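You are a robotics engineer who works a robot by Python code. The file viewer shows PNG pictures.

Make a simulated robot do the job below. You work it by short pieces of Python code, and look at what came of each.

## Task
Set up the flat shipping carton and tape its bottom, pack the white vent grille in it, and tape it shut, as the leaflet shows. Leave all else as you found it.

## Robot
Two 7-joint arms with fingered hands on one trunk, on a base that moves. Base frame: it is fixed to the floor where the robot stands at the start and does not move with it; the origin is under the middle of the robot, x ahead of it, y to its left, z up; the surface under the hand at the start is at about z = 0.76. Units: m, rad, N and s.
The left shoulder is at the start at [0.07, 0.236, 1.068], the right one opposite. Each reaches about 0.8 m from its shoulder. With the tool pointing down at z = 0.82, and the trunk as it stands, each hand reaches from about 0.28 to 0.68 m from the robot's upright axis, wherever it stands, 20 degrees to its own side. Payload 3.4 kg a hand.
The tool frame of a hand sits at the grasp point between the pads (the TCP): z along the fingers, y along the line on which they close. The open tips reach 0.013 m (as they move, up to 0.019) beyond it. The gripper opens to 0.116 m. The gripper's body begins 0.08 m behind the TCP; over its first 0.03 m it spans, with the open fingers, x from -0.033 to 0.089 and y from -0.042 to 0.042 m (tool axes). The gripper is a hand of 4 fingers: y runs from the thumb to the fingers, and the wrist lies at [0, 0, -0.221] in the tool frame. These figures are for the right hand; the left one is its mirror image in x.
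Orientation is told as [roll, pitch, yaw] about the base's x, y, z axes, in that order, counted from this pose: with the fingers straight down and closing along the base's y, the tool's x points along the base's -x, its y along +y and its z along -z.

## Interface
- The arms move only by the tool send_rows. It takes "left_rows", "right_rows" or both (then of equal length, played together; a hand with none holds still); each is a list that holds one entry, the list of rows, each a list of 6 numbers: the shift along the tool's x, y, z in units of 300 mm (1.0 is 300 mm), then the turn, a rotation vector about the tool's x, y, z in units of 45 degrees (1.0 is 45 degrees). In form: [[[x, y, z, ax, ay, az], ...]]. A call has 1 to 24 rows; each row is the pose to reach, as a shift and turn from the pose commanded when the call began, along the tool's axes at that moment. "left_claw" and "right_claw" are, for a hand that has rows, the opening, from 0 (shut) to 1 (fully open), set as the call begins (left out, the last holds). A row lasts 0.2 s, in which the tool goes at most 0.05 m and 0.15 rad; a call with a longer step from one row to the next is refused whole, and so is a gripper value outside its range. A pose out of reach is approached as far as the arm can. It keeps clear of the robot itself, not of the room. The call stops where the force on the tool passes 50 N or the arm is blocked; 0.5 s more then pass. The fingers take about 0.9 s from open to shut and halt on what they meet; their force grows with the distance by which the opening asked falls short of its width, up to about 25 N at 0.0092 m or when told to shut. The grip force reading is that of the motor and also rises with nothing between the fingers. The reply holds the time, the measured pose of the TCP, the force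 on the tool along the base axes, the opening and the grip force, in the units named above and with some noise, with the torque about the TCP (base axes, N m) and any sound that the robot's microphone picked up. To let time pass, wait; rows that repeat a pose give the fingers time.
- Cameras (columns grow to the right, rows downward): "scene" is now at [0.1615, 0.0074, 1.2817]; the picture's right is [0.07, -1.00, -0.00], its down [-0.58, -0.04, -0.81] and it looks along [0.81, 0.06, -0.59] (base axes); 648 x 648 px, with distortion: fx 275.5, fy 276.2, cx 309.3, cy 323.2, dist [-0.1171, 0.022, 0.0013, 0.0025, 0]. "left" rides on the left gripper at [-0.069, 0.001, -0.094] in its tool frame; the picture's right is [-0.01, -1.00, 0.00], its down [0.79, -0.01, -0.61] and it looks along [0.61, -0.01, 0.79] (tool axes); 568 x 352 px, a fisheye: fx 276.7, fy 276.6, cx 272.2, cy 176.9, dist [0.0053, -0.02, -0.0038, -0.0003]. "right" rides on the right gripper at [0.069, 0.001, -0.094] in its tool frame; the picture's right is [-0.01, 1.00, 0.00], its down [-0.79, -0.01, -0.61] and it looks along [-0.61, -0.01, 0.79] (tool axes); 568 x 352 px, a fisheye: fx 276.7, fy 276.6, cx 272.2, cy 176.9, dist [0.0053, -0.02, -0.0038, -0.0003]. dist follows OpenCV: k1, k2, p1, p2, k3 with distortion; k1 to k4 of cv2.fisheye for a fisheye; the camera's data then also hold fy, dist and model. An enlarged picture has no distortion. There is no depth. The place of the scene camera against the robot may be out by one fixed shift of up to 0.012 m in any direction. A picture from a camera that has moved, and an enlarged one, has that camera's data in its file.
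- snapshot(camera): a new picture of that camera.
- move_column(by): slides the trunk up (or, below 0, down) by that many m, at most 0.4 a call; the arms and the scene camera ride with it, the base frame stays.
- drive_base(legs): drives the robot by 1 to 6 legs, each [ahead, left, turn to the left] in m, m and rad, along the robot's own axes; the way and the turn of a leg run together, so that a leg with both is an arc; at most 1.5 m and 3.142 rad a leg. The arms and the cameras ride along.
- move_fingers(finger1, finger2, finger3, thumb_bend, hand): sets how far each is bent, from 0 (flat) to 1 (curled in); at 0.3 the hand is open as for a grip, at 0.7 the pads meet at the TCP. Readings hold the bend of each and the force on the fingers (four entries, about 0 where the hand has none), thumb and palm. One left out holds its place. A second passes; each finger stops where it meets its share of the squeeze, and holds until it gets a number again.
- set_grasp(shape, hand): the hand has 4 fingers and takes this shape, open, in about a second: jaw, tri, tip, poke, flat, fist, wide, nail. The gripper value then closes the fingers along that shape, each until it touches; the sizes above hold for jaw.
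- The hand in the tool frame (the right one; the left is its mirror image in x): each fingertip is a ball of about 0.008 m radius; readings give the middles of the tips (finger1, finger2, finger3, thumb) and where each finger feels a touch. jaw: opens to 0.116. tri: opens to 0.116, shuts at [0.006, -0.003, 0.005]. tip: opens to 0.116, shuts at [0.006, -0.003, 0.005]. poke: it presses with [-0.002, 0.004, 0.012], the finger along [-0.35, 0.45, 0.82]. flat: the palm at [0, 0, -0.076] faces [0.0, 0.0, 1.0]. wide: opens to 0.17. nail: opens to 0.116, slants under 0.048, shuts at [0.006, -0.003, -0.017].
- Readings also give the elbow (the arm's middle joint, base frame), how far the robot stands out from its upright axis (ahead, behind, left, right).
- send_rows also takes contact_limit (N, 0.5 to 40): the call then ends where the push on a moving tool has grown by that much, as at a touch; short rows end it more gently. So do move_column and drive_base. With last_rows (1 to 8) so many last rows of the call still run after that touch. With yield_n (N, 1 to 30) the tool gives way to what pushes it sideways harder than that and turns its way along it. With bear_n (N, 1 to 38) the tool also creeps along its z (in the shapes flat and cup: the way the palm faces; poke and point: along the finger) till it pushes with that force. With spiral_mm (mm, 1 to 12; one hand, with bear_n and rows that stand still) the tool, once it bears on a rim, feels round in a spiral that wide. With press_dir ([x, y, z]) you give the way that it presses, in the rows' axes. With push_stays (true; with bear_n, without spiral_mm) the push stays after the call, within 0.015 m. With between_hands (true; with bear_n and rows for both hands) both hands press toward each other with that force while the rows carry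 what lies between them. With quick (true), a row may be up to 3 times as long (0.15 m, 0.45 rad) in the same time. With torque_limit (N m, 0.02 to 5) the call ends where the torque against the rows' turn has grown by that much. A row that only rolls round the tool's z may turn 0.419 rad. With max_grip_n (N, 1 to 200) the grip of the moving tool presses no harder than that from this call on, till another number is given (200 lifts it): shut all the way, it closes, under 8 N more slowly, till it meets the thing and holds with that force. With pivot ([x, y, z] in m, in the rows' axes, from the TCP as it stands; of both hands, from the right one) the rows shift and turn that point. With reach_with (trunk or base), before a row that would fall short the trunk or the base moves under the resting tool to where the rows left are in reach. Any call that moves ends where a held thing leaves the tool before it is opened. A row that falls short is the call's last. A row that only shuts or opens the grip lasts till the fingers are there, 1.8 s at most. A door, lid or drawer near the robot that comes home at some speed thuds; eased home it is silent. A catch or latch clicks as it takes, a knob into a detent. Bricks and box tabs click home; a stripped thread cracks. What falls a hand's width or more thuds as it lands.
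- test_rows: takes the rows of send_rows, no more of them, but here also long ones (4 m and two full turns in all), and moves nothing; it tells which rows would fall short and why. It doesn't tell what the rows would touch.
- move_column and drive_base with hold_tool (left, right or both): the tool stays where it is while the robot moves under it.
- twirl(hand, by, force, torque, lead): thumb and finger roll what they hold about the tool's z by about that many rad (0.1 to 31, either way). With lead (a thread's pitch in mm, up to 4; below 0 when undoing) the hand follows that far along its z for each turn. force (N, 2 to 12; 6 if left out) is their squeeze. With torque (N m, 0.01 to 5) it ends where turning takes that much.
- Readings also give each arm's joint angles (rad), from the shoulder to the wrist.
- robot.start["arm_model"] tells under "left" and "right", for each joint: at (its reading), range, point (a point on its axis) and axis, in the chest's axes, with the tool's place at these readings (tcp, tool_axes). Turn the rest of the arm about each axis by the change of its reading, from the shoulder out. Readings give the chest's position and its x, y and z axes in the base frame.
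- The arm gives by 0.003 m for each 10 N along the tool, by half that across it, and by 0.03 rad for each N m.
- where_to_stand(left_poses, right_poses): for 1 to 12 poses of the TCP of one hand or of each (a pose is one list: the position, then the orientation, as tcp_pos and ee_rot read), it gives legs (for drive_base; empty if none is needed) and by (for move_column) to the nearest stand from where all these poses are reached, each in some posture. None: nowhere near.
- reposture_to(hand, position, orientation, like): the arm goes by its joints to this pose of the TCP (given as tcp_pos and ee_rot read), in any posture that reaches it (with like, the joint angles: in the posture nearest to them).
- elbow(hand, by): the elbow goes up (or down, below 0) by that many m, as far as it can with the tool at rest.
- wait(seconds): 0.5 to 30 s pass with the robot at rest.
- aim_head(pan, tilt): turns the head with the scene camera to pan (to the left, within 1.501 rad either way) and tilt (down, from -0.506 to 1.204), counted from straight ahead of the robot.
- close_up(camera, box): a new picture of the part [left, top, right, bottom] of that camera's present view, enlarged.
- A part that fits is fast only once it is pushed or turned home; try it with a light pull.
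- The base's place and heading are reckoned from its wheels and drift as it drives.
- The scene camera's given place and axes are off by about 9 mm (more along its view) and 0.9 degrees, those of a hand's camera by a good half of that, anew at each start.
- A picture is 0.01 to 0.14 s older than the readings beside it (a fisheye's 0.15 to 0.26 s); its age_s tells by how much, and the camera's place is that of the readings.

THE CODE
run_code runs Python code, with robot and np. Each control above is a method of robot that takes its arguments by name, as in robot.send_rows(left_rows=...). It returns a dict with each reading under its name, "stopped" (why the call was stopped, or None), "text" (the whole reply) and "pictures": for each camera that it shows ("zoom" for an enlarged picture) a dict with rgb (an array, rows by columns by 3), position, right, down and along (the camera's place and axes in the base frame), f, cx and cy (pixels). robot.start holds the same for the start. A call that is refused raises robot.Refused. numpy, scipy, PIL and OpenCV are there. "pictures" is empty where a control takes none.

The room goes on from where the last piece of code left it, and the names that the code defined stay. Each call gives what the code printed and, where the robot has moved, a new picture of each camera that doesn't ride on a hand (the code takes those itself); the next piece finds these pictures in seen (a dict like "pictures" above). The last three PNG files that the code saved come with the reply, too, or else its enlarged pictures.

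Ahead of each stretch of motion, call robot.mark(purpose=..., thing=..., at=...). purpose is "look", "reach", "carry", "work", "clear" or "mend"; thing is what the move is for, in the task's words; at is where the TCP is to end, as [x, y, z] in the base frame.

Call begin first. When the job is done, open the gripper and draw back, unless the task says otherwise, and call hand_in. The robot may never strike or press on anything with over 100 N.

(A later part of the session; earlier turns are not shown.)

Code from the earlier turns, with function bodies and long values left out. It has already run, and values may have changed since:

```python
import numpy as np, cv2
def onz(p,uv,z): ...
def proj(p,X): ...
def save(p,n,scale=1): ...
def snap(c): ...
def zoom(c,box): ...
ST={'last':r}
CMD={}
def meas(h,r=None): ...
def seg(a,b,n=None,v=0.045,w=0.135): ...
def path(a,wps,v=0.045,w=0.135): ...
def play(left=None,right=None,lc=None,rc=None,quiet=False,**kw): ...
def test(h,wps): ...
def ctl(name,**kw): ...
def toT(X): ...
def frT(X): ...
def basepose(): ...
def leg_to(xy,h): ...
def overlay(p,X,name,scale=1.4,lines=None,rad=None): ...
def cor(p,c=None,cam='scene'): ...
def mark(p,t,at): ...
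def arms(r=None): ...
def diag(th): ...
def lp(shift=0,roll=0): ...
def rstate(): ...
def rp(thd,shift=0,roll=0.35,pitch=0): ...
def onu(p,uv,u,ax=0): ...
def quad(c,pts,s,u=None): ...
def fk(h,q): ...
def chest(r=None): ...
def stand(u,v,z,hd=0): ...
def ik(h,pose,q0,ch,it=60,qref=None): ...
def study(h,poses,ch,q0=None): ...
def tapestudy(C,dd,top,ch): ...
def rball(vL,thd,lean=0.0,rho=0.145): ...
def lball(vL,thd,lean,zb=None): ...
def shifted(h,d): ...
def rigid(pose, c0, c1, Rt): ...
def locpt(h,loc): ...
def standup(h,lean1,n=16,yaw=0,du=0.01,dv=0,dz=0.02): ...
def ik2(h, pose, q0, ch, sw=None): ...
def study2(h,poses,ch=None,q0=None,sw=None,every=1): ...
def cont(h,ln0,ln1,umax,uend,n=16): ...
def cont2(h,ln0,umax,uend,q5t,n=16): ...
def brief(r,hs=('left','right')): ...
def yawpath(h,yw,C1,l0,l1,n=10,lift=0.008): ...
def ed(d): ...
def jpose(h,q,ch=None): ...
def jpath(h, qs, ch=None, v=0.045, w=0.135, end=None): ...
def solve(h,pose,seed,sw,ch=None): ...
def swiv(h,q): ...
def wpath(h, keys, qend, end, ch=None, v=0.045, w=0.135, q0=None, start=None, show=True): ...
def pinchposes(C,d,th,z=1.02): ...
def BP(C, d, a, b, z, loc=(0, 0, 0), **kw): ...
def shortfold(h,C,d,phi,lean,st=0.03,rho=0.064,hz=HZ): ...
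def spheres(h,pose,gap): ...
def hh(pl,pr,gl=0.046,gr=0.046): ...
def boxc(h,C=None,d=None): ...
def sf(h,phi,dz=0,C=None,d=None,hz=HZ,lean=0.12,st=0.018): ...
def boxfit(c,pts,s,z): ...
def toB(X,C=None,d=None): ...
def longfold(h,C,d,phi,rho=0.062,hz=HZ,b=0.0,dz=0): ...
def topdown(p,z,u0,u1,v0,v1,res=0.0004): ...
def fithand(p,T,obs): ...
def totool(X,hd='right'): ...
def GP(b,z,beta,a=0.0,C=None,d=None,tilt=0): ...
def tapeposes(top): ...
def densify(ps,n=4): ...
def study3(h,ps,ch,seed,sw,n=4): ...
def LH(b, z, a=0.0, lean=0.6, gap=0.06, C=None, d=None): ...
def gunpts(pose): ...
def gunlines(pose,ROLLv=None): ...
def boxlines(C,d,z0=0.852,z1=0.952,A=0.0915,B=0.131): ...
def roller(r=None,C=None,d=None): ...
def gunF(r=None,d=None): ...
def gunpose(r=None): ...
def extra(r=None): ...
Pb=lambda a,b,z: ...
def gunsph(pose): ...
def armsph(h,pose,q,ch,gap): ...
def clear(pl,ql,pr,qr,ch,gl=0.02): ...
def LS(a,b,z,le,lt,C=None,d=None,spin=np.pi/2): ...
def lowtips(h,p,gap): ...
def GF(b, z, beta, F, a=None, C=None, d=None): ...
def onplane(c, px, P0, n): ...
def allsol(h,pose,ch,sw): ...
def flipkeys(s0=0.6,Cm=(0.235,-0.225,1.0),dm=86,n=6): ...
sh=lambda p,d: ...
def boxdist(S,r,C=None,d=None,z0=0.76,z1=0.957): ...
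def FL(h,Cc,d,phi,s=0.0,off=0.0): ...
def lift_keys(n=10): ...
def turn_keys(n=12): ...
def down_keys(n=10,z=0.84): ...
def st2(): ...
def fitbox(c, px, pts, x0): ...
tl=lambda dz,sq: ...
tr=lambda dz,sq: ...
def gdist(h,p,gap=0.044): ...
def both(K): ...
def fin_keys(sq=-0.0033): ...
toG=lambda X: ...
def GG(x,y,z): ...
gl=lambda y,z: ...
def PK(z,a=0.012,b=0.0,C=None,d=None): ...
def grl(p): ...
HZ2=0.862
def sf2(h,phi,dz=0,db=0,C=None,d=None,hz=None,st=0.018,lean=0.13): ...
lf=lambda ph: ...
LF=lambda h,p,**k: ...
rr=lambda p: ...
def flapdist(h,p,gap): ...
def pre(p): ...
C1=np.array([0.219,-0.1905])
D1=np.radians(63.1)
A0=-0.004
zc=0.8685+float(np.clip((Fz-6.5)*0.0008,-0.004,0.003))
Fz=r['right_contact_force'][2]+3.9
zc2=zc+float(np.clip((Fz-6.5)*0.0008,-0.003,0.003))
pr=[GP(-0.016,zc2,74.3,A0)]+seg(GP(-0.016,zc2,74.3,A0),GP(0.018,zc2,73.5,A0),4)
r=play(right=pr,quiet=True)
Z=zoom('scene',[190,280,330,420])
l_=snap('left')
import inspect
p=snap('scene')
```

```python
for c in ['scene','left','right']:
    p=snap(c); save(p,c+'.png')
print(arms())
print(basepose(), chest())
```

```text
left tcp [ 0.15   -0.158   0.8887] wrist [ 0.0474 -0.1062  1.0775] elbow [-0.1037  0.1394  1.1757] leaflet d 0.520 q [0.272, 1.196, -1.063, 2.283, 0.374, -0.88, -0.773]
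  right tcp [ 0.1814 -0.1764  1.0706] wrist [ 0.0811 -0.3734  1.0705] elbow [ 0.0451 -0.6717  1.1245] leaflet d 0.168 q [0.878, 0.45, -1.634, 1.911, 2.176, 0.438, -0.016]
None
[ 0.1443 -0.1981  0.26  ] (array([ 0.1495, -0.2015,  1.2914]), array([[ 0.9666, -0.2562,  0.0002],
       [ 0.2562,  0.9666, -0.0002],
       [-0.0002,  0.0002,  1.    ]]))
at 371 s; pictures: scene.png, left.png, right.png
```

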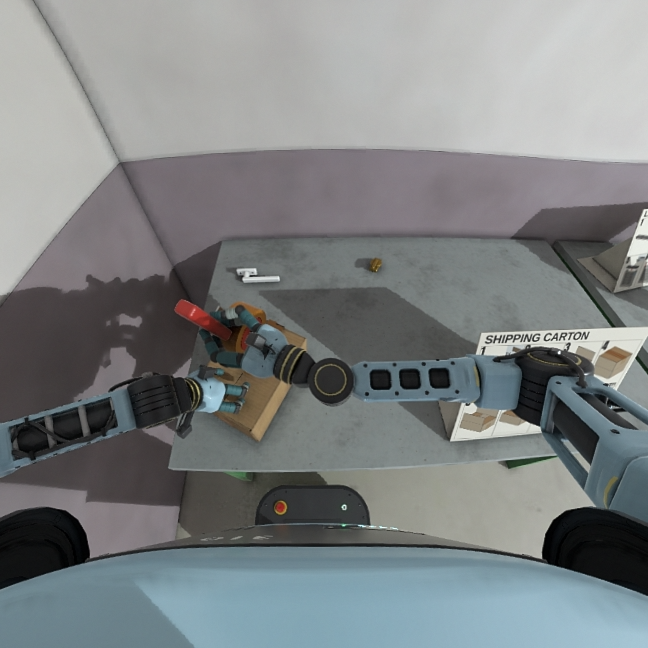

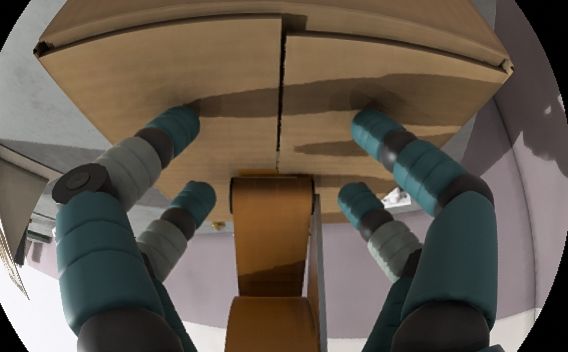

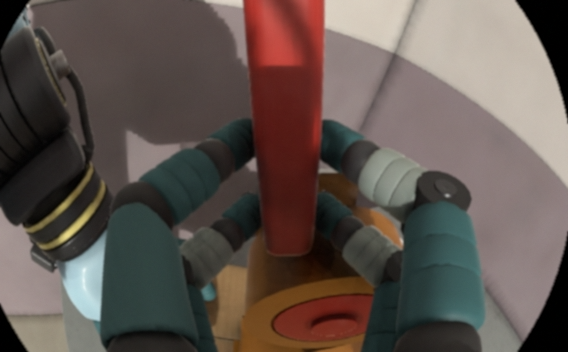

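```python
dz=-0.0865
wl=[LH(0.097,0.975+dz,a=0.008,lean=0.55),LS(0.05,0.09,0.982+dz,0.3,0.42),LS(0.069,0.076,0.973+dz,0.55,0.17),LS(0.069,0.075,0.9615+dz,0.55,0.17)]
pl=path(CMD['left'],wl)
print(len(pl))
print(test('left',pl))
for p in wl: print(toT(p[0]))
```

```text
8
every row is in reach
left fingertips at the last pose, as now bent (base frame): [[0.472, 0.11, 0.895], [0.51, 0.108, 0.899], [0.523, 0.168, 0.861], [0.487, 0.172, 0.855]]
[ 0.1487 -0.1459  0.9018]
[ 0.1769 -0.1093  0.9064]
[ 0.2002 -0.0994  0.8926]
[ 0.2011 -0.0999  0.8811]
at 371 s; pictures: scene
```

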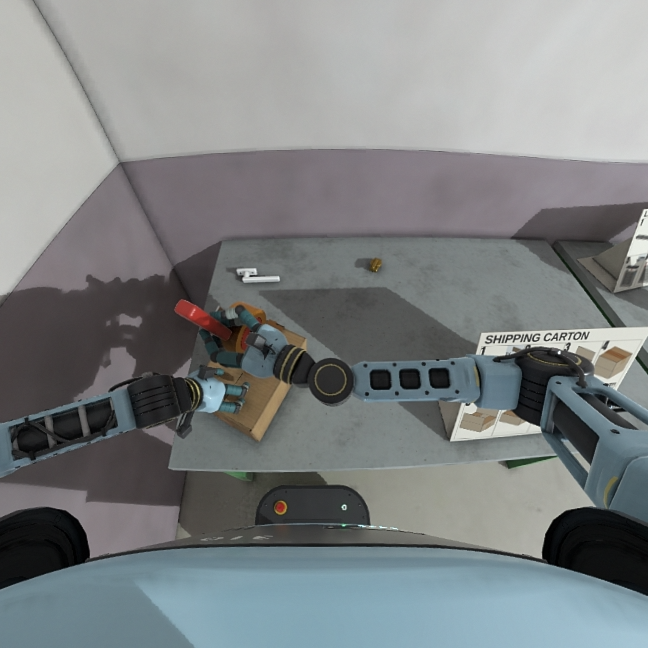

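```python
r=study2('left',pl)
print(r if not isinstance(r,(list,tuple)) else len(r))
for p in pl:
    print(np.round(hh(p,CMD['right'],gl=0.02),3) if True else '', end=' ')
print()
print(clear.__doc__, study2.__doc__, study3.__doc__)
print(ST['last'].keys())
```

```text
l 0 tcp [ 0.149 -0.146  0.902] err 0.000 sw 1.40 q [ 0.14  1.23 -0.89  2.32  0.44 -0.89 -0.84] el [-0.12  0.14  1.18] wr [ 0.05 -0.09  1.09] dL 0.532
l 1 tcp [ 0.158 -0.134  0.903] err 0.000 sw 1.40 q [ 0.02  1.21 -0.66  2.25  0.73 -0.85 -1.07] el [-0.13  0.14  1.18] wr [ 0.07 -0.07  1.1 ] dL 0.545
l 2 tcp [ 0.167 -0.121  0.905] err 0.000 sw 1.40 q [-0.    1.2  -0.55  2.15  1.   -0.86 -1.27] el [-0.13  0.14  1.18] wr [ 0.1  -0.04  1.1 ] dL 0.557
l 3 tcp [ 0.177 -0.109  0.906] err 0.000 sw 1.40 q [ 0.04  1.18 -0.52  2.04  1.25 -0.91 -1.44] el [-0.13  0.14  1.18] wr [ 0.12 -0.02  1.1 ] dL 0.570
l 4 tcp [ 0.185 -0.106  0.902] err 0.000 sw 1.40 q [ 0.23  1.15 -0.66  1.9   1.43 -1.   -1.55] el [-0.1   0.14  1.17] wr [ 0.15 -0.    1.1 ] dL 0.574
l 5 tcp [ 0.192 -0.103  0.897] err 0.000 sw 1.40 q [ 0.41  1.1  -0.79  1.75  1.58 -1.1  -1.65] el [-0.08  0.13  1.17] wr [0.19 0.01 1.09] dL 0.578
l 6 tcp [ 0.2   -0.099  0.893] err 0.000 sw 1.40 q [ 0.56  1.03 -0.91  1.57  1.7  -1.21 -1.74] el [-0.06  0.12  1.17] wr [0.22 0.02 1.08] dL 0.583
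l 7 tcp [ 0.201 -0.1    0.881] err 0.000 sw 1.40 q [ 0.56  1.01 -0.93  1.54  1.69 -1.2  -1.76] el [-0.05  0.11  1.16] wr [0.22 0.02 1.07] dL 0.583
[ 0.559   1.0132 -0.9285  1.5385  1.6928 -1.1951 -1.7638]
Traceback (most recent call last):
  File "code177", line 4, in <module>
    print(np.round(hh(p,CMD['right'],gl=0.02),3) if True else '', end=' ')
                   ~~^^^^^^^^^^^^^^^^^^^^^^^^
  File "code72", line 10, in hh
    n=max(len(pl),len(pr));pl=resample(CMD['left'],pl,2*n);pr=resample(CMD['right'],pr,2*n);o=[]
                              ~~~~~~~~^^^^^^^^^^^^^^^^^^^^
  File "code4", line 37, in resample
    P=[a]+poses;m=len(poses);out=[]
      ~~~^~~~~~
TypeError: can only concatenate list (not "tuple") to list
at 371 s; pictures: none, as the robot has not moved
```

```python
mark('work','hold the carton down beside the seam',wl[-1][0])
r=play(left=pl,lc=0.05)
print(r['stopped'])
gunF(); arms()
```

```text
t 372.0 stopped: stopped in row 3 (left hand): the held thing left the tool; the commanded pose is now the measured one
  left [0.4601 0.0851 0.8996] [0.02  0.534 2.94 ] F [0.6, -0.8, 0.0] T [0.02, -0.02, 0.02] gap 0.0115 grip 0.0 ff [0.0, 0.0, 0.0, 0.0, 0.0, 0.1]
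  | right_touch: [[0.0185, 0.0109, 0.0034], [-0.0186, 0.0125, 0.004], [-0.018, -0.0097, 0.0046], [0.0191, -0.0116, 0.0047]]
stopped in row 3 (left hand): the held thing left the tool; the commanded pose is now the measured one
  roller [-0.0037  0.0158  0.8755] F(e,t,z) [0.2 0.2 0.8] T(e,t,z) [0.12 0.03 0.01] | left F [-0.7 -0.8  0. ] ff [25.4, 22.4, 24.3, 0.0, 24.1] tips y [ 0.0156  0.017  -0.0142 -0.0149]
  left tcp [ 0.1507 -0.1447  0.8996] wrist [ 0.0519 -0.0908  1.0898] elbow [-0.1091  0.1476  1.1968] leaflet d 0.533 q [0.293, 1.269, -1.049, 2.314, 0.461, -0.85, -0.794]
  right tcp [ 0.1824 -0.1752  1.0728] wrist [ 0.0824 -0.3722  1.0737] elbow [ 0.0489 -0.6717  1.1251] leaflet d 0.166 q [0.888, 0.452, -1.639, 1.92, 2.199, 0.443, -0.026]
at 372 s; pictures: scene
```

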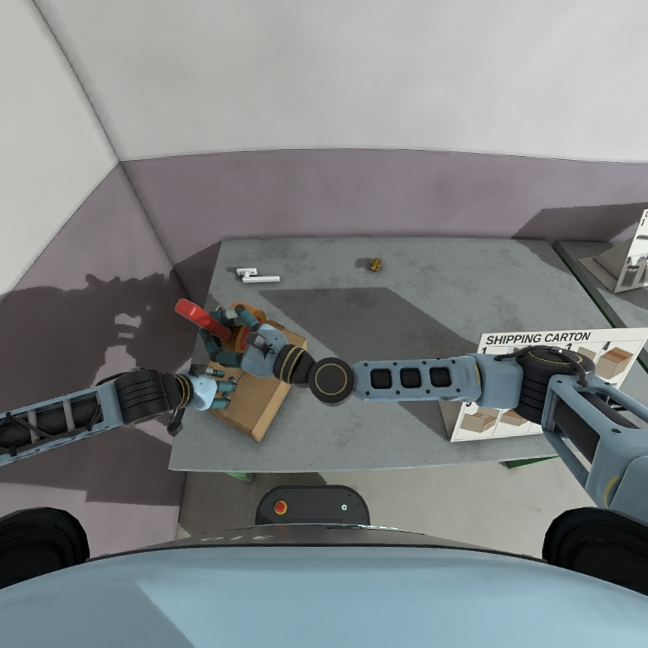

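```python
print(toT(CMD['right'][0]), toT(meas('right')[0]))
pl=path(CMD['left'],wl[1:])
r=play(left=pl)
gunF(); arms()
```

```text
[ 0.1797 -0.1751  1.0691] [ 0.1824 -0.1752  1.0728]
t 374.0 stopped: None
  left [0.4969 0.1432 0.8819] [0.558 0.148 3.02 ] F [1.7, 2.1, 6.4] T [0.04, 0.12, -0.03] gap 0.0054 grip 0.0 ff [0.0, 0.0, 0.0, 0.0, 6.7, 0.0]
  | left_touch: [-, -, -, [-0.0242, -0.0082, 0.0124]]
  | right_touch: [[0.0188, 0.0111, 0.0045], [-0.0193, 0.0118, 0.0037], [-0.0184, -0.01, 0.0043], [0.0191, -0.0106, 0.0039]]
  roller [-0.0032  0.0169  0.875 ] F(e,t,z) [-0.3 -0.2  2.1] T(e,t,z) [0.09 0.03 0.02] | left F [ 2.4 -1.2  6.4] ff [25.4, 22.4, 24.6, 0.0, 23.8] tips y [ 0.0156  0.0171 -0.0142 -0.0149]
  left tcp [ 0.2011 -0.098   0.8819] wrist [0.2189 0.0209 1.0673] elbow [-0.0523  0.1191  1.1685] leaflet d 0.585 q [0.593, 1.052, -0.99, 1.571, 1.728, -1.159, -1.763]
  right tcp [ 0.1816 -0.1746  1.0724] wrist [ 0.0818 -0.3718  1.0729] elbow [ 0.0463 -0.671   1.1269] leaflet d 0.169 q [0.885, 0.452, -1.637, 1.92, 2.192, 0.443, -0.021]
at 374 s; pictures: scene
```

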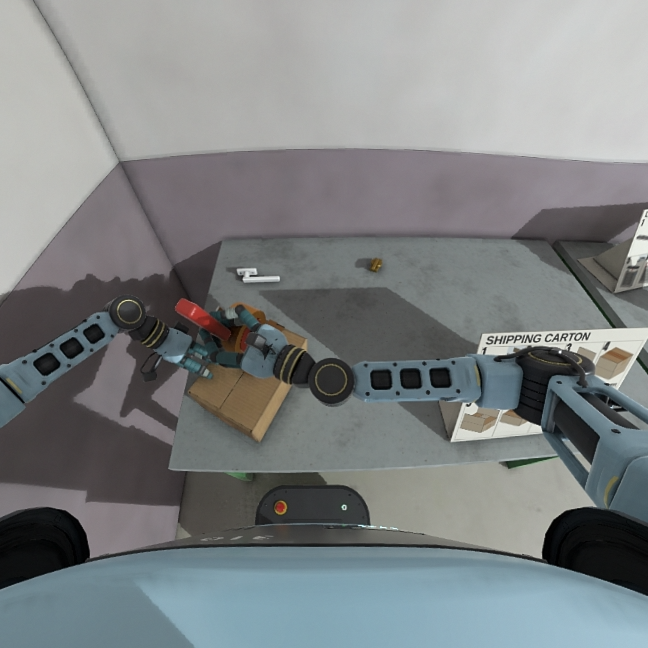

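```python
dz=-0.090
keys=[(0.122,0.965,46),(0.146,0.940,21),(0.152,0.944,21),(0.135,0.938,21),(0.1335,0.905,21),(0.134,0.901,36),(0.136,0.898,48),(0.137,0.901,61),(0.165,0.897,42)]
for b,z,be in keys:
    p=GP(b,z+dz,be,A0)
    S,rr=gunsph(p)
    St=np.array([toT(s) for s in S]) if abs(S[:,0].mean()-p[0][0])<abs(S[:,0].mean()-toT(p[0])[0]) else S
    rr=np.array(rr)*np.ones(len(S))
    i=np.argmin(St[:,2]-rr)
    print(b,round(z+dz,3),be,'tcp',np.round(toT(p[0]),3),'lowest',round((St[:,2]-rr)[i],3),np.round(St[i],3),rr[i])
p=GP(0,0,0,0)
S,rr=gunsph(p); print(np.round(S,3), rr)
print(toT(p[0]))
```

```text
0.122 0.875 46 tcp [ 0.008 -0.088  1.039] lowest 0.863 [ 0.101 -0.153  0.875] 0.012
0.146 0.85 21 tcp [-0.066 -0.051  0.951] lowest 0.838 [ 0.08  -0.142  0.85 ] 0.012
0.152 0.854 21 tcp [-0.071 -0.048  0.955] lowest 0.842 [ 0.074 -0.14   0.854] 0.012
0.135 0.848 21 tcp [-0.056 -0.056  0.949] lowest 0.836 [ 0.09  -0.147  0.848] 0.012
0.1335 0.815 21 tcp [-0.055 -0.056  0.916] lowest 0.803 [ 0.091 -0.148  0.815] 0.012
0.134 0.811 36 tcp [-0.026 -0.07   0.953] lowest 0.799 [ 0.09  -0.148  0.811] 0.012
0.136 0.808 48 tcp [ 0.001 -0.084  0.976] lowest 0.796 [ 0.089 -0.147  0.808] 0.012
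0.137 0.811 61 tcp [ 0.036 -0.102  0.998] lowest 0.799 [ 0.088 -0.146  0.811] 0.012
0.165 0.807 42 tcp [-0.04  -0.064  0.963] lowest 0.795 [ 0.063 -0.134  0.807] 0.012
[[0.535 0.043 0.   ]
 [0.538 0.058 0.   ]
 [0.542 0.076 0.   ]
 [0.376 0.093 0.033]
 [0.361 0.096 0.033]
 [0.346 0.099 0.033]
 [0.332 0.102 0.033]
 [0.317 0.106 0.033]
 [0.302 0.109 0.033]
 [0.288 0.112 0.033]
 [0.273 0.115 0.033]
 [0.258 0.118 0.033]
 [0.39  0.077 0.061]
 [0.396 0.104 0.061]
 [0.395 0.076 0.079]
 [0.4   0.103 0.079]
 [0.406 0.073 0.094]
 [0.412 0.101 0.094]
 [0.422 0.07  0.102]
 [0.428 0.097 0.102]
 [0.441 0.066 0.102]
 [0.446 0.093 0.102]
 [0.457 0.062 0.094]
 [0.463 0.09  0.094]
 [0.469 0.06  0.079]
 [0.474 0.087 0.079]
 [0.473 0.059 0.061]
 [0.478 0.086 0.061]
 [0.469 0.06  0.043]
 [0.474 0.087 0.043]
 [0.457 0.062 0.028]
 [0.463 0.09  0.028]
 [0.441 0.066 0.02 ]
 [0.446 0.093 0.02 ]
 [0.422 0.07  0.02 ]
 [0.428 0.097 0.02 ]
 [0.406 0.073 0.028]
 [0.412 0.101 0.028]
 [0.395 0.076 0.043]
 [0.4   0.103 0.043]
 [0.538 0.086 0.   ]
 [0.518 0.09  0.008]
 [0.499 0.094 0.018]
 [0.469 0.101 0.023]
 [0.411 0.113 0.023]
 [0.371 0.122 0.023]
 [0.371 0.122 0.073]
 [0.518 0.09  0.033]
 [0.499 0.094 0.043]] [0.012 0.012 0.012 0.018 0.018 0.018 0.018 0.018 0.018 0.018 0.018 0.018 0.014 0.014 0.014 0.014 0.014 0.014 0.014 0.014 0.014 0.014 0.014 0.014 0.014 0.014
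 0.014 0.014 0.014 0.014 0.014 0.014 0.014 0.014 0.014 0.014 0.014 0.014 0.014 0.014 0.006 0.006 0.006 0.006 0.006 0.006 0.006 0.006 0.006]
[ 0.0442 -0.1018  0.033 ]
at 374 s; pictures: none, as the robot has not moved
```

```python
top=[GF(b,0.8745,be,(-1,6)) for b,be in [(0.033,69),(0.055,63),(0.078,57),(0.1,51),(0.122,46)]]
rest=[GP(b,z+dz,be,A0) for b,z,be in keys[1:]]
q0=np.array(ST['last']['right_joints'] if 'right_joints' in ST['last'] else [0.885,0.452,-1.637,1.92,2.192,0.443,-0.021])
print([k for k in ST['last'].keys()])
print('sw now',swiv('right',q0))
for z in [1.292,1.24]:
    ch=stand(-0.34,-0.325,z,0)
    print('chest z',z)
    study2('right',[CMD['right']]+top+rest,ch=ch,q0=q0)
    study2('left',[CMD['left']],ch=ch)
```

```text
['stopped', 'text', 'clock', 'left_tcp_pos', 'left_ee_rot', 'left_contact_force', 'left_ft_torque', 'left_finger_gap', 'left_grip_force', 'left_shape', 'left_bend', 'left_finger forces', 'left_fingertips', 'left_touch', 'left_joint angles', 'left_elbow', 'right_tcp_pos', 'right_ee_rot', 'right_contact_force', 'right_ft_torque', 'right_finger_gap', 'right_grip_force', 'right_shape', 'right_bend', 'right_finger forces', 'right_fingertips', 'right_touch', 'right_joint angles', 'right_elbow', "left joints allow a turn about the tool's z of", 'trunk travel left (down, up)', 'robot x, y, heading', 'stands out', 'chest position', 'chest axes', 'head pan, tilt', 'stops so far', 'pictures']
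sw now 1.1761089285343784
chest z 1.292
r 0 tcp [ 0.18  -0.175  1.069] err 0.000 sw 1.18 q [ 0.89  0.38 -1.43  1.52  1.26  0.15  0.98] el [-0.06 -0.63  1.13] wr [ 0.08 -0.37  1.07] dL 0.253
r 1 tcp [ 0.145 -0.157  1.064] err 0.000 sw 1.18 q [ 0.89  0.37 -1.5   1.61  1.77  0.22  0.38] el [-0.07 -0.63  1.13] wr [ 0.04 -0.35  1.06] dL 0.263
r 2 tcp [ 0.105 -0.137  1.057] err 0.000 sw 1.18 q [ 0.89  0.34 -1.59  1.68  2.    0.34  0.02] el [-0.07 -0.62  1.12] wr [ 0.01 -0.33  1.06] dL 0.270
r 3 tcp [ 0.066 -0.117  1.048] err 0.000 sw 1.18 q [ 0.89  0.28 -1.69  1.72  2.08  0.47 -0.18] el [-0.06 -0.61  1.12] wr [-0.03 -0.31  1.05] dL 0.273
r 4 tcp [ 0.028 -0.098  1.036] err 0.000 sw 1.18 q [ 0.89  0.21 -1.79  1.72  2.11  0.6  -0.32] el [-0.06 -0.59  1.12] wr [-0.07 -0.3   1.04] dL 0.276
r 5 tcp [-0.006 -0.081  1.025] err 0.000 sw 1.18 q [ 0.89  0.13 -1.88  1.71  2.12  0.71 -0.41] el [-0.07 -0.57  1.11] wr [-0.11 -0.28  1.02] dL 0.283
r 6 tcp [-0.066 -0.051  0.951] err 0.000 sw 1.18 q [ 0.78 -0.1  -2.1   1.42  1.99  0.89 -0.67] el [-0.09 -0.51  1.09] wr [-0.17 -0.25  0.95] dL 0.323
r 7 tcp [-0.071 -0.048  0.955] err 0.000 sw 1.18 q [ 0.78 -0.11 -2.11  1.44  2.01  0.9  -0.69] el [-0.09 -0.51  1.09] wr [-0.17 -0.25  0.96] dL 0.324
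r 8 tcp [-0.056 -0.056  0.949] err 0.000 sw 1.18 q [ 0.78 -0.07 -2.08  1.42  1.96  0.86 -0.65] el [-0.09 -0.52  1.09] wr [-0.16 -0.25  0.95] dL 0.318
r 9 tcp [-0.055 -0.056  0.916] err 0.000 sw 1.18 q [ 0.72 -0.11 -2.11  1.26  1.85  0.86 -0.52] el [-0.11 -0.51  1.08] wr [-0.15 -0.25  0.92] dL 0.330
r 10 tcp [-0.026 -0.07   0.953] err 0.000 sw 1.18 q [ 0.79  0.01 -2.    1.44  1.9   0.78 -0.35] el [-0.09 -0.54  1.09] wr [-0.13 -0.27  0.95] dL 0.305
r 11 tcp [ 0.001 -0.084  0.976] err 0.000 sw 1.18 q [ 0.82  0.1  -1.92  1.53  1.91  0.69 -0.17] el [-0.08 -0.56  1.1 ] wr [-0.1  -0.28  0.98] dL 0.291
r 12 tcp [ 0.036 -0.102  0.998] err 0.000 sw 1.18 q [ 0.84  0.19 -1.81  1.59  1.9   0.58  0.05] el [-0.07 -0.59  1.1 ] wr [-0.06 -0.3   1.  ] dL 0.280
r 13 tcp [-0.04  -0.064  0.963] err 0.000 sw 1.18 q [ 0.8  -0.02 -2.03  1.48  1.96  0.82 -0.31] el [-0.09 -0.53  1.09] wr [-0.14 -0.26  0.96] dL 0.307
l 0 tcp [ 0.201 -0.1    0.881] err 0.000 sw 1.45 q [ 1.03  0.62 -1.32  0.82  1.9  -1.26 -1.99] el [-0.06  0.05  1.18] wr [0.22 0.02 1.07] dL 0.583
chest z 1.24
r 0 tcp [ 0.18  -0.175  1.069] err 0.000 sw 1.18 q [ 0.96  0.41 -1.38  1.65  2.21  0.09  0.09] el [-0.06 -0.64  1.1 ] wr [ 0.08 -0.37  1.07] dL 0.234
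r 1 tcp [ 0.145 -0.157  1.064] err 0.000 sw 1.18 q [ 0.95  0.4  -1.45  1.73  2.39  0.21 -0.19] el [-0.06 -0.64  1.09] wr [ 0.04 -0.35  1.06] dL 0.241
r 2 tcp [ 0.105 -0.137  1.057] err 0.000 sw 1.18 q [ 0.95  0.37 -1.53  1.81  2.41  0.35 -0.34] el [-0.06 -0.63  1.09] wr [ 0.01 -0.33  1.06] dL 0.245
r 3 tcp [ 0.066 -0.117  1.048] err 0.000 sw 1.18 q [ 0.95  0.31 -1.63  1.85  2.39  0.48 -0.44] el [-0.05 -0.62  1.08] wr [-0.03 -0.31  1.05] dL 0.245
r 4 tcp [ 0.028 -0.098  1.036] err 0.000 sw 1.18 q [ 0.95  0.23 -1.73  1.87  2.36  0.61 -0.53] el [-0.05 -0.6   1.08] wr [-0.07 -0.3   1.04] dL 0.248
r 5 tcp [-0.006 -0.081  1.025] err 0.000 sw 1.18 q [ 0.95  0.15 -1.81  1.86  2.33  0.73 -0.6 ] el [-0.05 -0.57  1.08] wr [-0.11 -0.28  1.02] dL 0.255
r 6 tcp [-0.066 -0.051  0.951] err 0.000 sw 1.18 q [ 0.86 -0.05 -2.04  1.62  2.15  0.9  -0.84] el [-0.08 -0.52  1.05] wr [-0.17 -0.25  0.95] dL 0.288
r 7 tcp [-0.071 -0.048  0.955] err 0.000 sw 1.18 q [ 0.87 -0.07 -2.04  1.63  2.17  0.91 -0.86] el [-0.07 -0.52  1.06] wr [-0.17 -0.25  0.96] dL 0.290
r 8 tcp [-0.056 -0.056  0.949] err 0.000 sw 1.18 q [ 0.86 -0.03 -2.02  1.62  2.12  0.87 -0.83] el [-0.07 -0.53  1.05] wr [-0.16 -0.25  0.95] dL 0.283
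r 9 tcp [-0.055 -0.056  0.916] err 0.000 sw 1.18 q [ 0.81 -0.05 -2.05  1.5   2.01  0.86 -0.71] el [-0.09 -0.52  1.04] wr [-0.15 -0.25  0.92] dL 0.291
r 10 tcp [-0.026 -0.07   0.953] err 0.000 sw 1.18 q [ 0.86  0.06 -1.95  1.64  2.08  0.78 -0.54] el [-0.07 -0.55  1.05] wr [-0.13 -0.27  0.95] dL 0.270
r 11 tcp [ 0.001 -0.084  0.976] err 0.000 sw 1.18 q [ 0.89  0.14 -1.86  1.71  2.12  0.69 -0.38] el [-0.06 -0.57  1.06] wr [-0.1  -0.28  0.98] dL 0.258
r 12 tcp [ 0.036 -0.102  0.998] err 0.000 sw 1.18 q [ 0.9   0.23 -1.76  1.76  2.16  0.57 -0.19] el [-0.06 -0.6   1.07] wr [-0.06 -0.3   1.  ] dL 0.250
r 13 tcp [-0.04  -0.064  0.963] err 0.000 sw 1.18 q [ 0.88  0.03 -1.97  1.67  2.14  0.82 -0.49] el [-0.07 -0.54  1.06] wr [-0.14 -0.26  0.96] dL 0.274
l 0 tcp [ 0.201 -0.1    0.881] err 0.000 sw 1.45 q [ 1.1   0.72 -1.32  1.01  1.9  -1.31 -1.87] el [-0.07  0.07  1.15] wr [0.22 0.02 1.07] dL 0.583
at 374 s; pictures: none, as the robot has not moved
```

```python
m=meas('right')
print(toT(m[0]), ST['last']['stands out'])
top=[GF(b,0.8745,be,(-1,6)) for b,be in [(0.025,71),(0.04,67),(0.055,63),(0.07,59)]]
study2('right',top,q0=q0)
print(robot.test_rows(right_rows=[[list(map(float,x)) for x in rows_for('right',top)]])['text'] if 'rows_for' in globals() else test('right',top))
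```

```text
[ 0.1816 -0.1746  1.0724] [0.487, 0.263, 0.534, 0.385]
r 0 tcp [ 0.159 -0.165  1.066] err 0.000 sw 1.18 q [ 0.89  0.41 -1.7   1.92  2.18  0.52 -0.06] el [ 0.05 -0.66  1.12] wr [ 0.06 -0.36  1.07] dL 0.169
r 1 tcp [ 0.132 -0.151  1.062] err 0.000 sw 1.18 q [ 0.91  0.36 -1.78  1.94  2.2   0.62 -0.16] el [ 0.05 -0.65  1.12] wr [ 0.03 -0.35  1.06] dL 0.167
r 2 tcp [ 0.105 -0.137  1.057] err 0.000 sw 1.18 q [ 0.92  0.29 -1.86  1.95  2.21  0.73 -0.24] el [ 0.06 -0.63  1.12] wr [ 0.01 -0.33  1.06] dL 0.168
r 3 tcp [ 0.079 -0.124  1.051] err 0.000 sw 1.18 q [ 0.93  0.21 -1.93  1.93  2.22  0.83 -0.31] el [ 0.06 -0.61  1.12] wr [-0.02 -0.32  1.05] dL 0.172
every row is in reach
right fingertips at the last pose, as now bent (base frame): [[0.392, 0.089, 1.078], [0.411, 0.084, 1.046], [0.385, 0.09, 1.03], [0.366, 0.095, 1.062]]
at 374 s; pictures: scene
```

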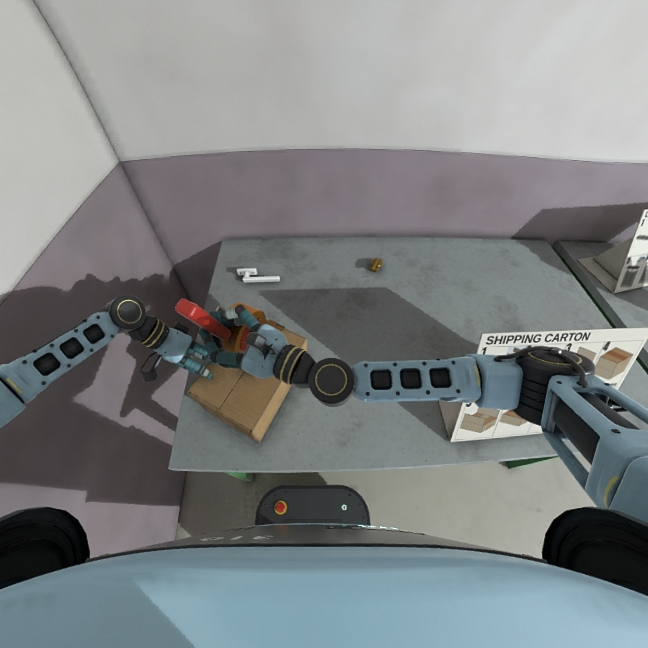

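```python
CMD['right']=sh(meas('right'),[-0.001,0,-0.0015])
top=[GF(b,0.8745,be,(-1,6)) for b,be in [(0.02,72.5),(0.03,69.7),(0.042,66.5),(0.055,63)]]
LHOLD=LS(0.069,0.075,0.872,0.55,0.17)
mark('work','roll the tape along the top seam',top[-1][0])
r=play(right=top,left=[LHOLD]*len(top),quiet=True)
print(r['stopped']); gunF(); arms()
p=snap('left'); save(p,'left.png')
```

```text
None
  roller [-0.0041  0.062   0.872 ] F(e,t,z) [-0.3  0.   7.8] T(e,t,z) [-0.42  0.06  0.02] | left F [ 1.9  3.  14.6] ff [21.0, 28.4, 20.4, 0.1, 26.8] tips y [ 0.0156  0.0186 -0.0144 -0.0159]
  left tcp [ 0.2008 -0.0978  0.8818] wrist [0.2197 0.0201 1.0678] elbow [-0.049   0.12    1.1705] leaflet d 0.585 q [0.6, 1.042, -0.991, 1.557, 1.726, -1.169, -1.763]
  right tcp [ 0.1064 -0.1374  1.0607] wrist [ 0.0062 -0.3344  1.0612] elbow [ 0.0449 -0.6333  1.1062] leaflet d 0.167 q [0.845, 0.304, -1.787, 1.953, 2.218, 0.675, -0.339]
at 375 s; pictures: scene, left.png
```

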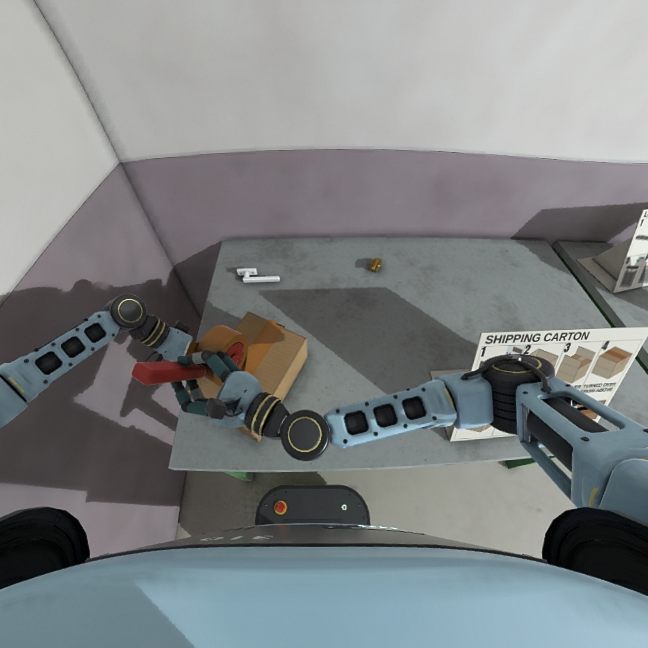

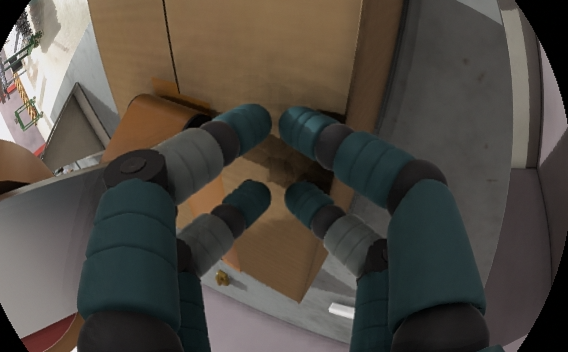

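```python
bp=basepose()
leg=leg_to(frT([-0.338,-0.325,0]),bp[2]); print(leg)
mark('work','make room to roll the tape over the near end',meas('right')[0])
r=ctl('drive_base',legs=[leg],hold_tool='both')
gunF(); arms(); print(toT(chest()[0]))
```

```text
[-0.11085085265361015, 0.012697687579527649, 0.0]
  roller [-0.003   0.063   0.8719] F(e,t,z) [-0.3  0.8  7.3] T(e,t,z) [-0.2   0.04  0.02] | left F [-1.7  4.3 19. ] ff [22.5, 25.8, 21.8, 0.0, 25.2] tips y [ 0.0156  0.0167 -0.0137 -0.0159]
  left tcp [ 0.2001 -0.1023  0.8863] wrist [0.2193 0.0167 1.0716] elbow [-0.0716  0.0463  1.1552] leaflet d 0.580 q [0.885, 0.623, -0.998, 0.909, 1.655, -1.363, -1.937]
  right tcp [ 0.1067 -0.1369  1.0609] wrist [ 0.0068 -0.334   1.0609] elbow [-0.0521 -0.6307  1.1254] leaflet d 0.259 q [0.909, 0.33, -1.621, 1.707, 2.066, 0.38, -0.04]
[-0.3341 -0.3303  1.2922]
at 379 s; pictures: scene
```

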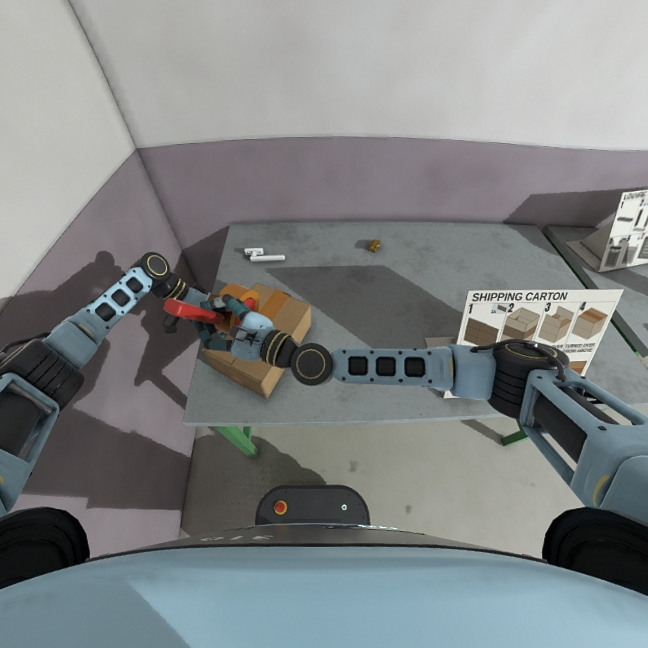

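```python
print(toT(CMD['right'][0]),toT(meas('right')[0]),toT(CMD['left'][0]),toT(meas('left')[0]))
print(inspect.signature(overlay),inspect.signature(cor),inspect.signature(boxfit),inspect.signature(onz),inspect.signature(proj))
z=zoom('scene',[180,265,330,415])
save(z,'z.png')
p=snap('left'); save(p,'left.png')
print(z['rgb'].shape)
```

```text
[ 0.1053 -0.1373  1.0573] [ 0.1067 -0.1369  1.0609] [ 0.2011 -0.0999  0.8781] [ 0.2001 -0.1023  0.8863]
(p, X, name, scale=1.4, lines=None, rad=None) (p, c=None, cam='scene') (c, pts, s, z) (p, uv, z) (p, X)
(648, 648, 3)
at 379 s; pictures: z.png, left.png
```

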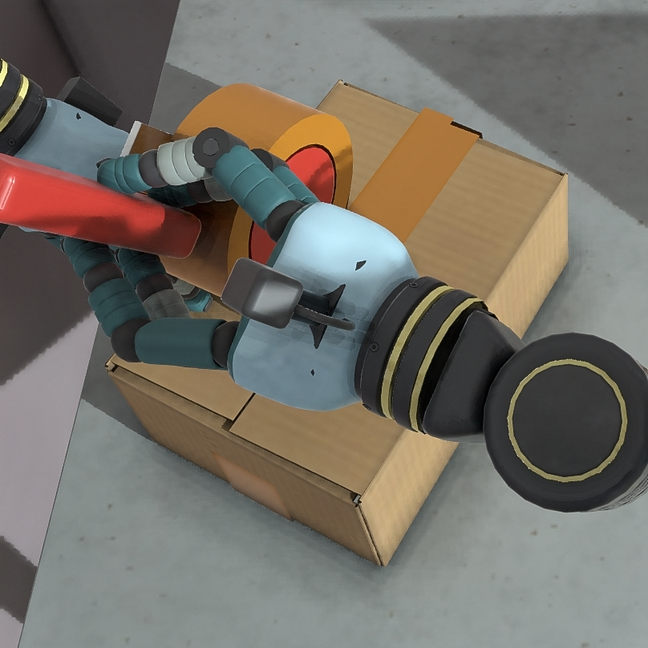

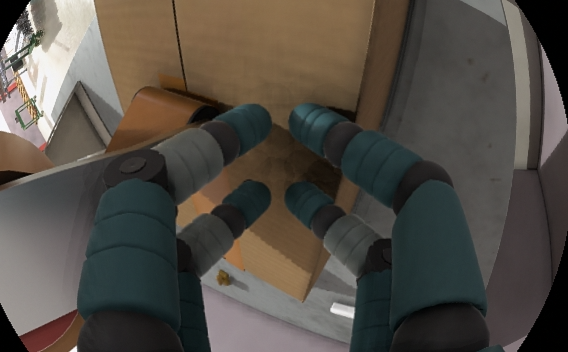

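```python
zc=cor(z)
for nm,uv,zz in [('nearL',(107,363),0.8635),('nearR',(358,503),0.8635),('farR',(568,174),0.8635),('farL',(340,81),0.8635),('botR',(384,567),0.760),('seam end',(230,424),0.8655),('tape far L',(423,109),0.8655),('tape far R',(478,133),0.8655),('tape L',(352,200),0.8655),('tape R',(404,241),0.8655)]:
    X=onz(zc,uv,zz); T=toT(X); e,t=ed(D1)[:2]
    d=T[:2]-C1
    print(nm,np.round(T,4),'a %.4f b %.4f'%(d@np.array(e)[:2],d@np.array(t)[:2]))
```

```text
Traceback (most recent call last):
  File "code186", line 4, in <module>
    d=T[:2]-C1
      ~~~~~^~~
ValueError: operands could not be broadcast together with shapes (1,3) (2,)
at 379 s; pictures: none, as the robot has not moved
```

```python
e_=np.array([np.cos(D1),np.sin(D1)]); t_=np.array([-np.sin(D1),np.cos(D1)])
def ab(X):
    T=np.ravel(toT(np.ravel(X))); d=T[:2]-C1
    return np.round([d@e_,d@t_,T[2]],4)
for nm,uv,zz in [('nearL',(107,363),0.8635),('nearR',(358,503),0.8635),('farR',(568,174),0.8635),('farL',(340,81),0.8635),('botR',(384,567),0.760),('seam end',(230,424),0.8655),('tape far L',(423,109),0.8655),('tape far R',(478,133),0.8655),('tape L',(352,200),0.8655),('tape R',(404,241),0.8655)]:
    print(nm,ab(onz(zc,uv,zz)), ab(onz(z,uv,zz)))
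```

```text
nearL [0.0917 0.1278 0.8635] [0.0953 0.1183 0.8635]
nearR [-0.0932  0.1361  0.8635] [-0.0916  0.126   0.8635]
farR [-0.0932 -0.1268  0.8635] [-0.0897 -0.143   0.8635]
farL [ 0.0927 -0.1312  0.8635] [ 0.0992 -0.1464  0.8635]
botR [-0.0932  0.1356  0.76  ] [-0.0926  0.1245  0.76  ]
seam end [-0.0007  0.1286  0.8655] [0.002  0.1188 0.8655]
tape far L [ 0.0239 -0.1328  0.8655] [ 0.0295 -0.1485  0.8655]
tape far R [-0.0217 -0.1304  0.8655] [-0.017  -0.1464  0.8655]
tape L [ 0.0249 -0.0422  0.8655] [ 0.0296 -0.0555  0.8655]
tape R [-0.0236 -0.0287  0.8655] [-0.0197 -0.0419  0.8655]
at 379 s; pictures: none, as the robot has not moved
```

```python
top=[GF(b,0.8745,be,(-1,6)) for b,be in [(0.066,60),(0.078,57),(0.089,54),(0.1,51),(0.11,47.5),(0.118,43.5)]]
print(test('right',top))
mark('work','roll the tape along the top seam to the near edge',top[-1][0])
r=play(right=top,quiet=True)
print(r['stopped']); gunF(); arms()
p=snap('left'); save(p,'left.png')
z=zoom('scene',[160,265,330,435]); save(z,'z.png')
```

```text
every row is in reach
right fingertips at the last pose, as now bent (base frame): [[0.289, 0.111, 1.044], [0.317, 0.105, 1.019], [0.297, 0.109, 0.996], [0.269, 0.116, 1.02]]
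None
  roller [-0.0027  0.1269  0.8649] F(e,t,z) [-0.1  0.6  5. ] T(e,t,z) [-0.43  0.04 -0.03] | left F [-0.8  1.   8.3] ff [21.3, 27.6, 20.6, 0.0, 27.2] tips y [ 0.0147  0.0186 -0.0136 -0.0159]
  left tcp [ 0.2032 -0.1005  0.8894] wrist [0.2243 0.0185 1.0744] elbow [-0.0715  0.0482  1.1588] leaflet d 0.582 q [0.887, 0.628, -0.995, 0.918, 1.656, -1.375, -1.929]
  right tcp [-0.0051 -0.0788  1.0207] wrist [-0.1061 -0.2754  1.021 ] elbow [-0.0652 -0.5663  1.0987] leaflet d 0.277 q [0.826, 0.112, -1.855, 1.7, 2.117, 0.707, -0.543]
at 380 s; pictures: scene, left.png, z.png
```

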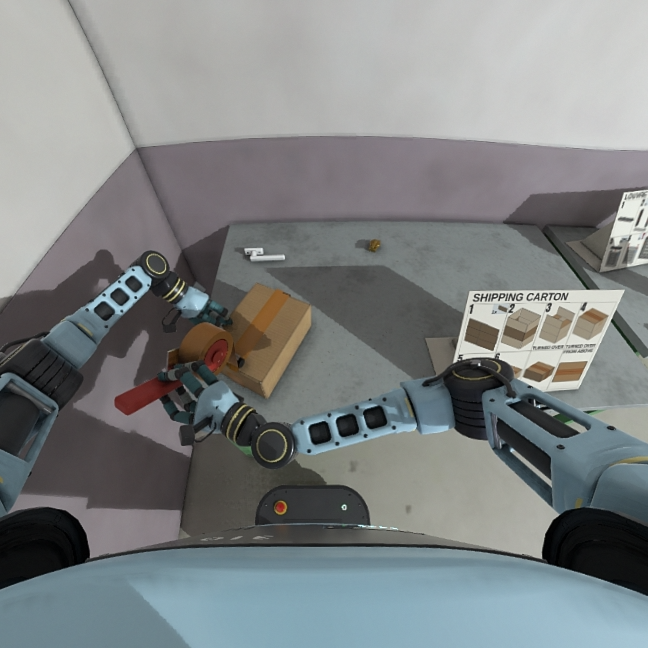

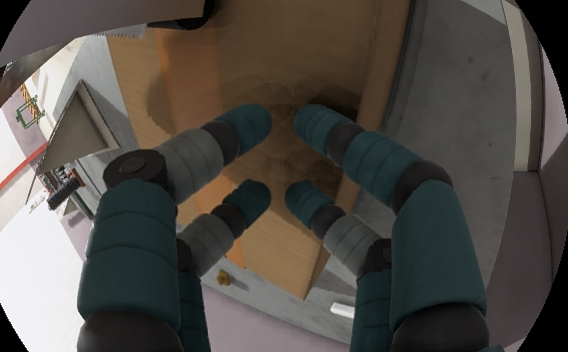

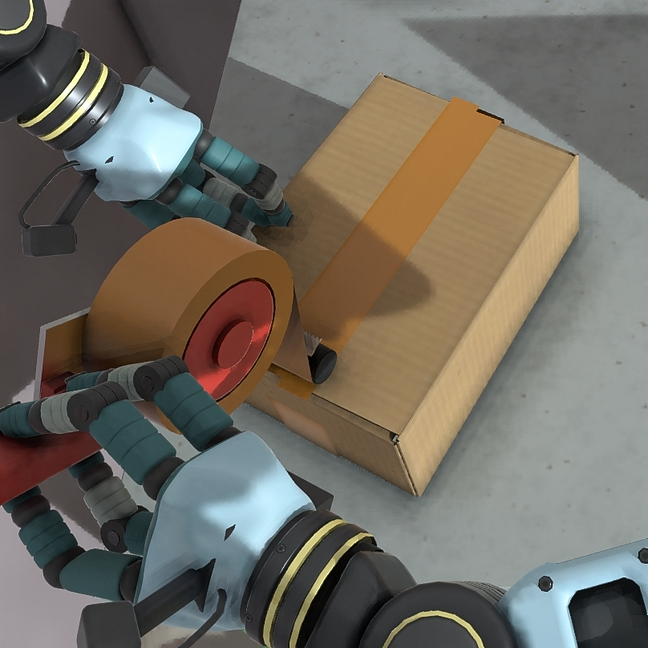

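```python
z2=zoom('scene',[215,335,275,395]); save(z2,'z.png')
zc=cor(z)
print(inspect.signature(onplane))
def ona(p,uv,a):
    # intersect pixel ray with plane a=const
    X0=np.ravel(onz(p,uv,0.9)); X1=np.ravel(onz(p,uv,0.8))
    A_,B_=ab(X0),ab(X1)
    s=(a-A_[0])/(B_[0]-A_[0]); return np.round(A_+s*(B_-A_),4)
for a in (-0.027,-0.03): print(ona(zc,(323,365),a))
print(ab(onz(zc,(323,365),0.8745)), ab(onz(zc,(395,441),0.8635)))
print(toT(CMD['left'][0]))
```

```text
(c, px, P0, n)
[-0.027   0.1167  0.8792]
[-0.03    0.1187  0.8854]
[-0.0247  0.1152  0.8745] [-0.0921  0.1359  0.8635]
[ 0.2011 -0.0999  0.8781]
at 380 s; pictures: z.png
```

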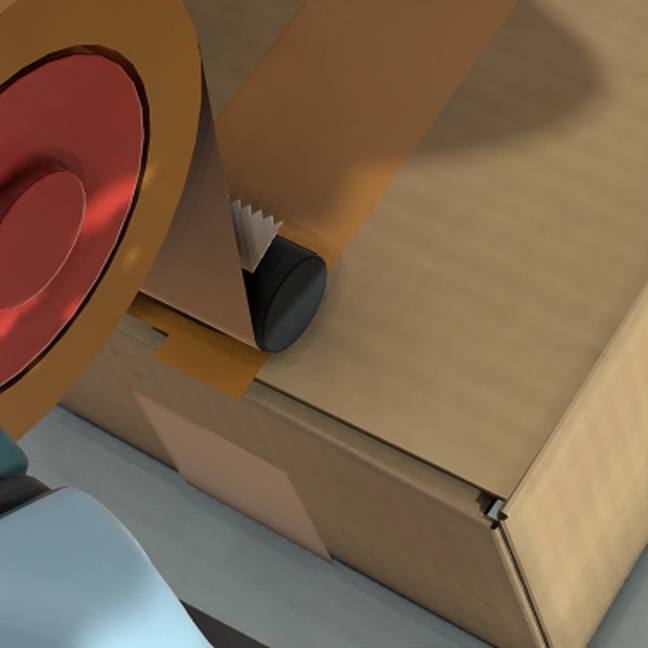

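```python
cw=[GP(b,z_,be,A0) for b,z_,be in [(0.137,0.8555,38),(0.140,0.8535,32),(0.143,0.8515,26),(0.146,0.850,21),(0.1515,0.853,21),(0.1515,0.853,21),(0.145,0.852,21),(0.138,0.851,21),(0.135,0.848,21),(0.135,0.848,21)]]
Lp=sh(CMD['left'],[0,0,-0.0035])
print(test('right',cw))
mark('work','wrap the tape over the near edge',cw[-1][0])
r=play(right=cw,left=[Lp]*len(cw),quiet=True)
print(r['stopped']); gunF(); arms()
z=zoom('scene',[160,265,330,435]); save(z,'z.png')
z2=zoom('scene',[200,335,280,415]); save(z2,'z2.png')
```

```text
every row is in reach
right fingertips at the last pose, as now bent (base frame): [[0.229, 0.124, 0.97], [0.265, 0.116, 0.96], [0.254, 0.118, 0.931], [0.219, 0.127, 0.941]]
None
  roller [-0.003   0.1354  0.846 ] F(e,t,z) [0.2 2.8 0.3] T(e,t,z) [ 0.74 -0.01 -0.01] | left F [ 1.3 -0.1 10.1] ff [27.6, 19.8, 29.0, 0.0, 23.7] tips y [ 0.016   0.0134 -0.0179 -0.015 ]
  left tcp [ 0.203  -0.0987  0.8845] wrist [0.2229 0.0202 1.0698] elbow [-0.0669  0.0454  1.1551] leaflet d 0.584 q [0.888, 0.62, -0.997, 0.902, 1.653, -1.372, -1.939]
  right tcp [-0.0541 -0.0552  0.95  ] wrist [-0.1541 -0.2523  0.9504] elbow [-0.0946 -0.5238  1.0781] leaflet d 0.311 q [0.709, -0.054, -2.018, 1.429, 1.922, 0.822, -0.695]
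at 383 s; pictures: scene, z.png, z2.png
```

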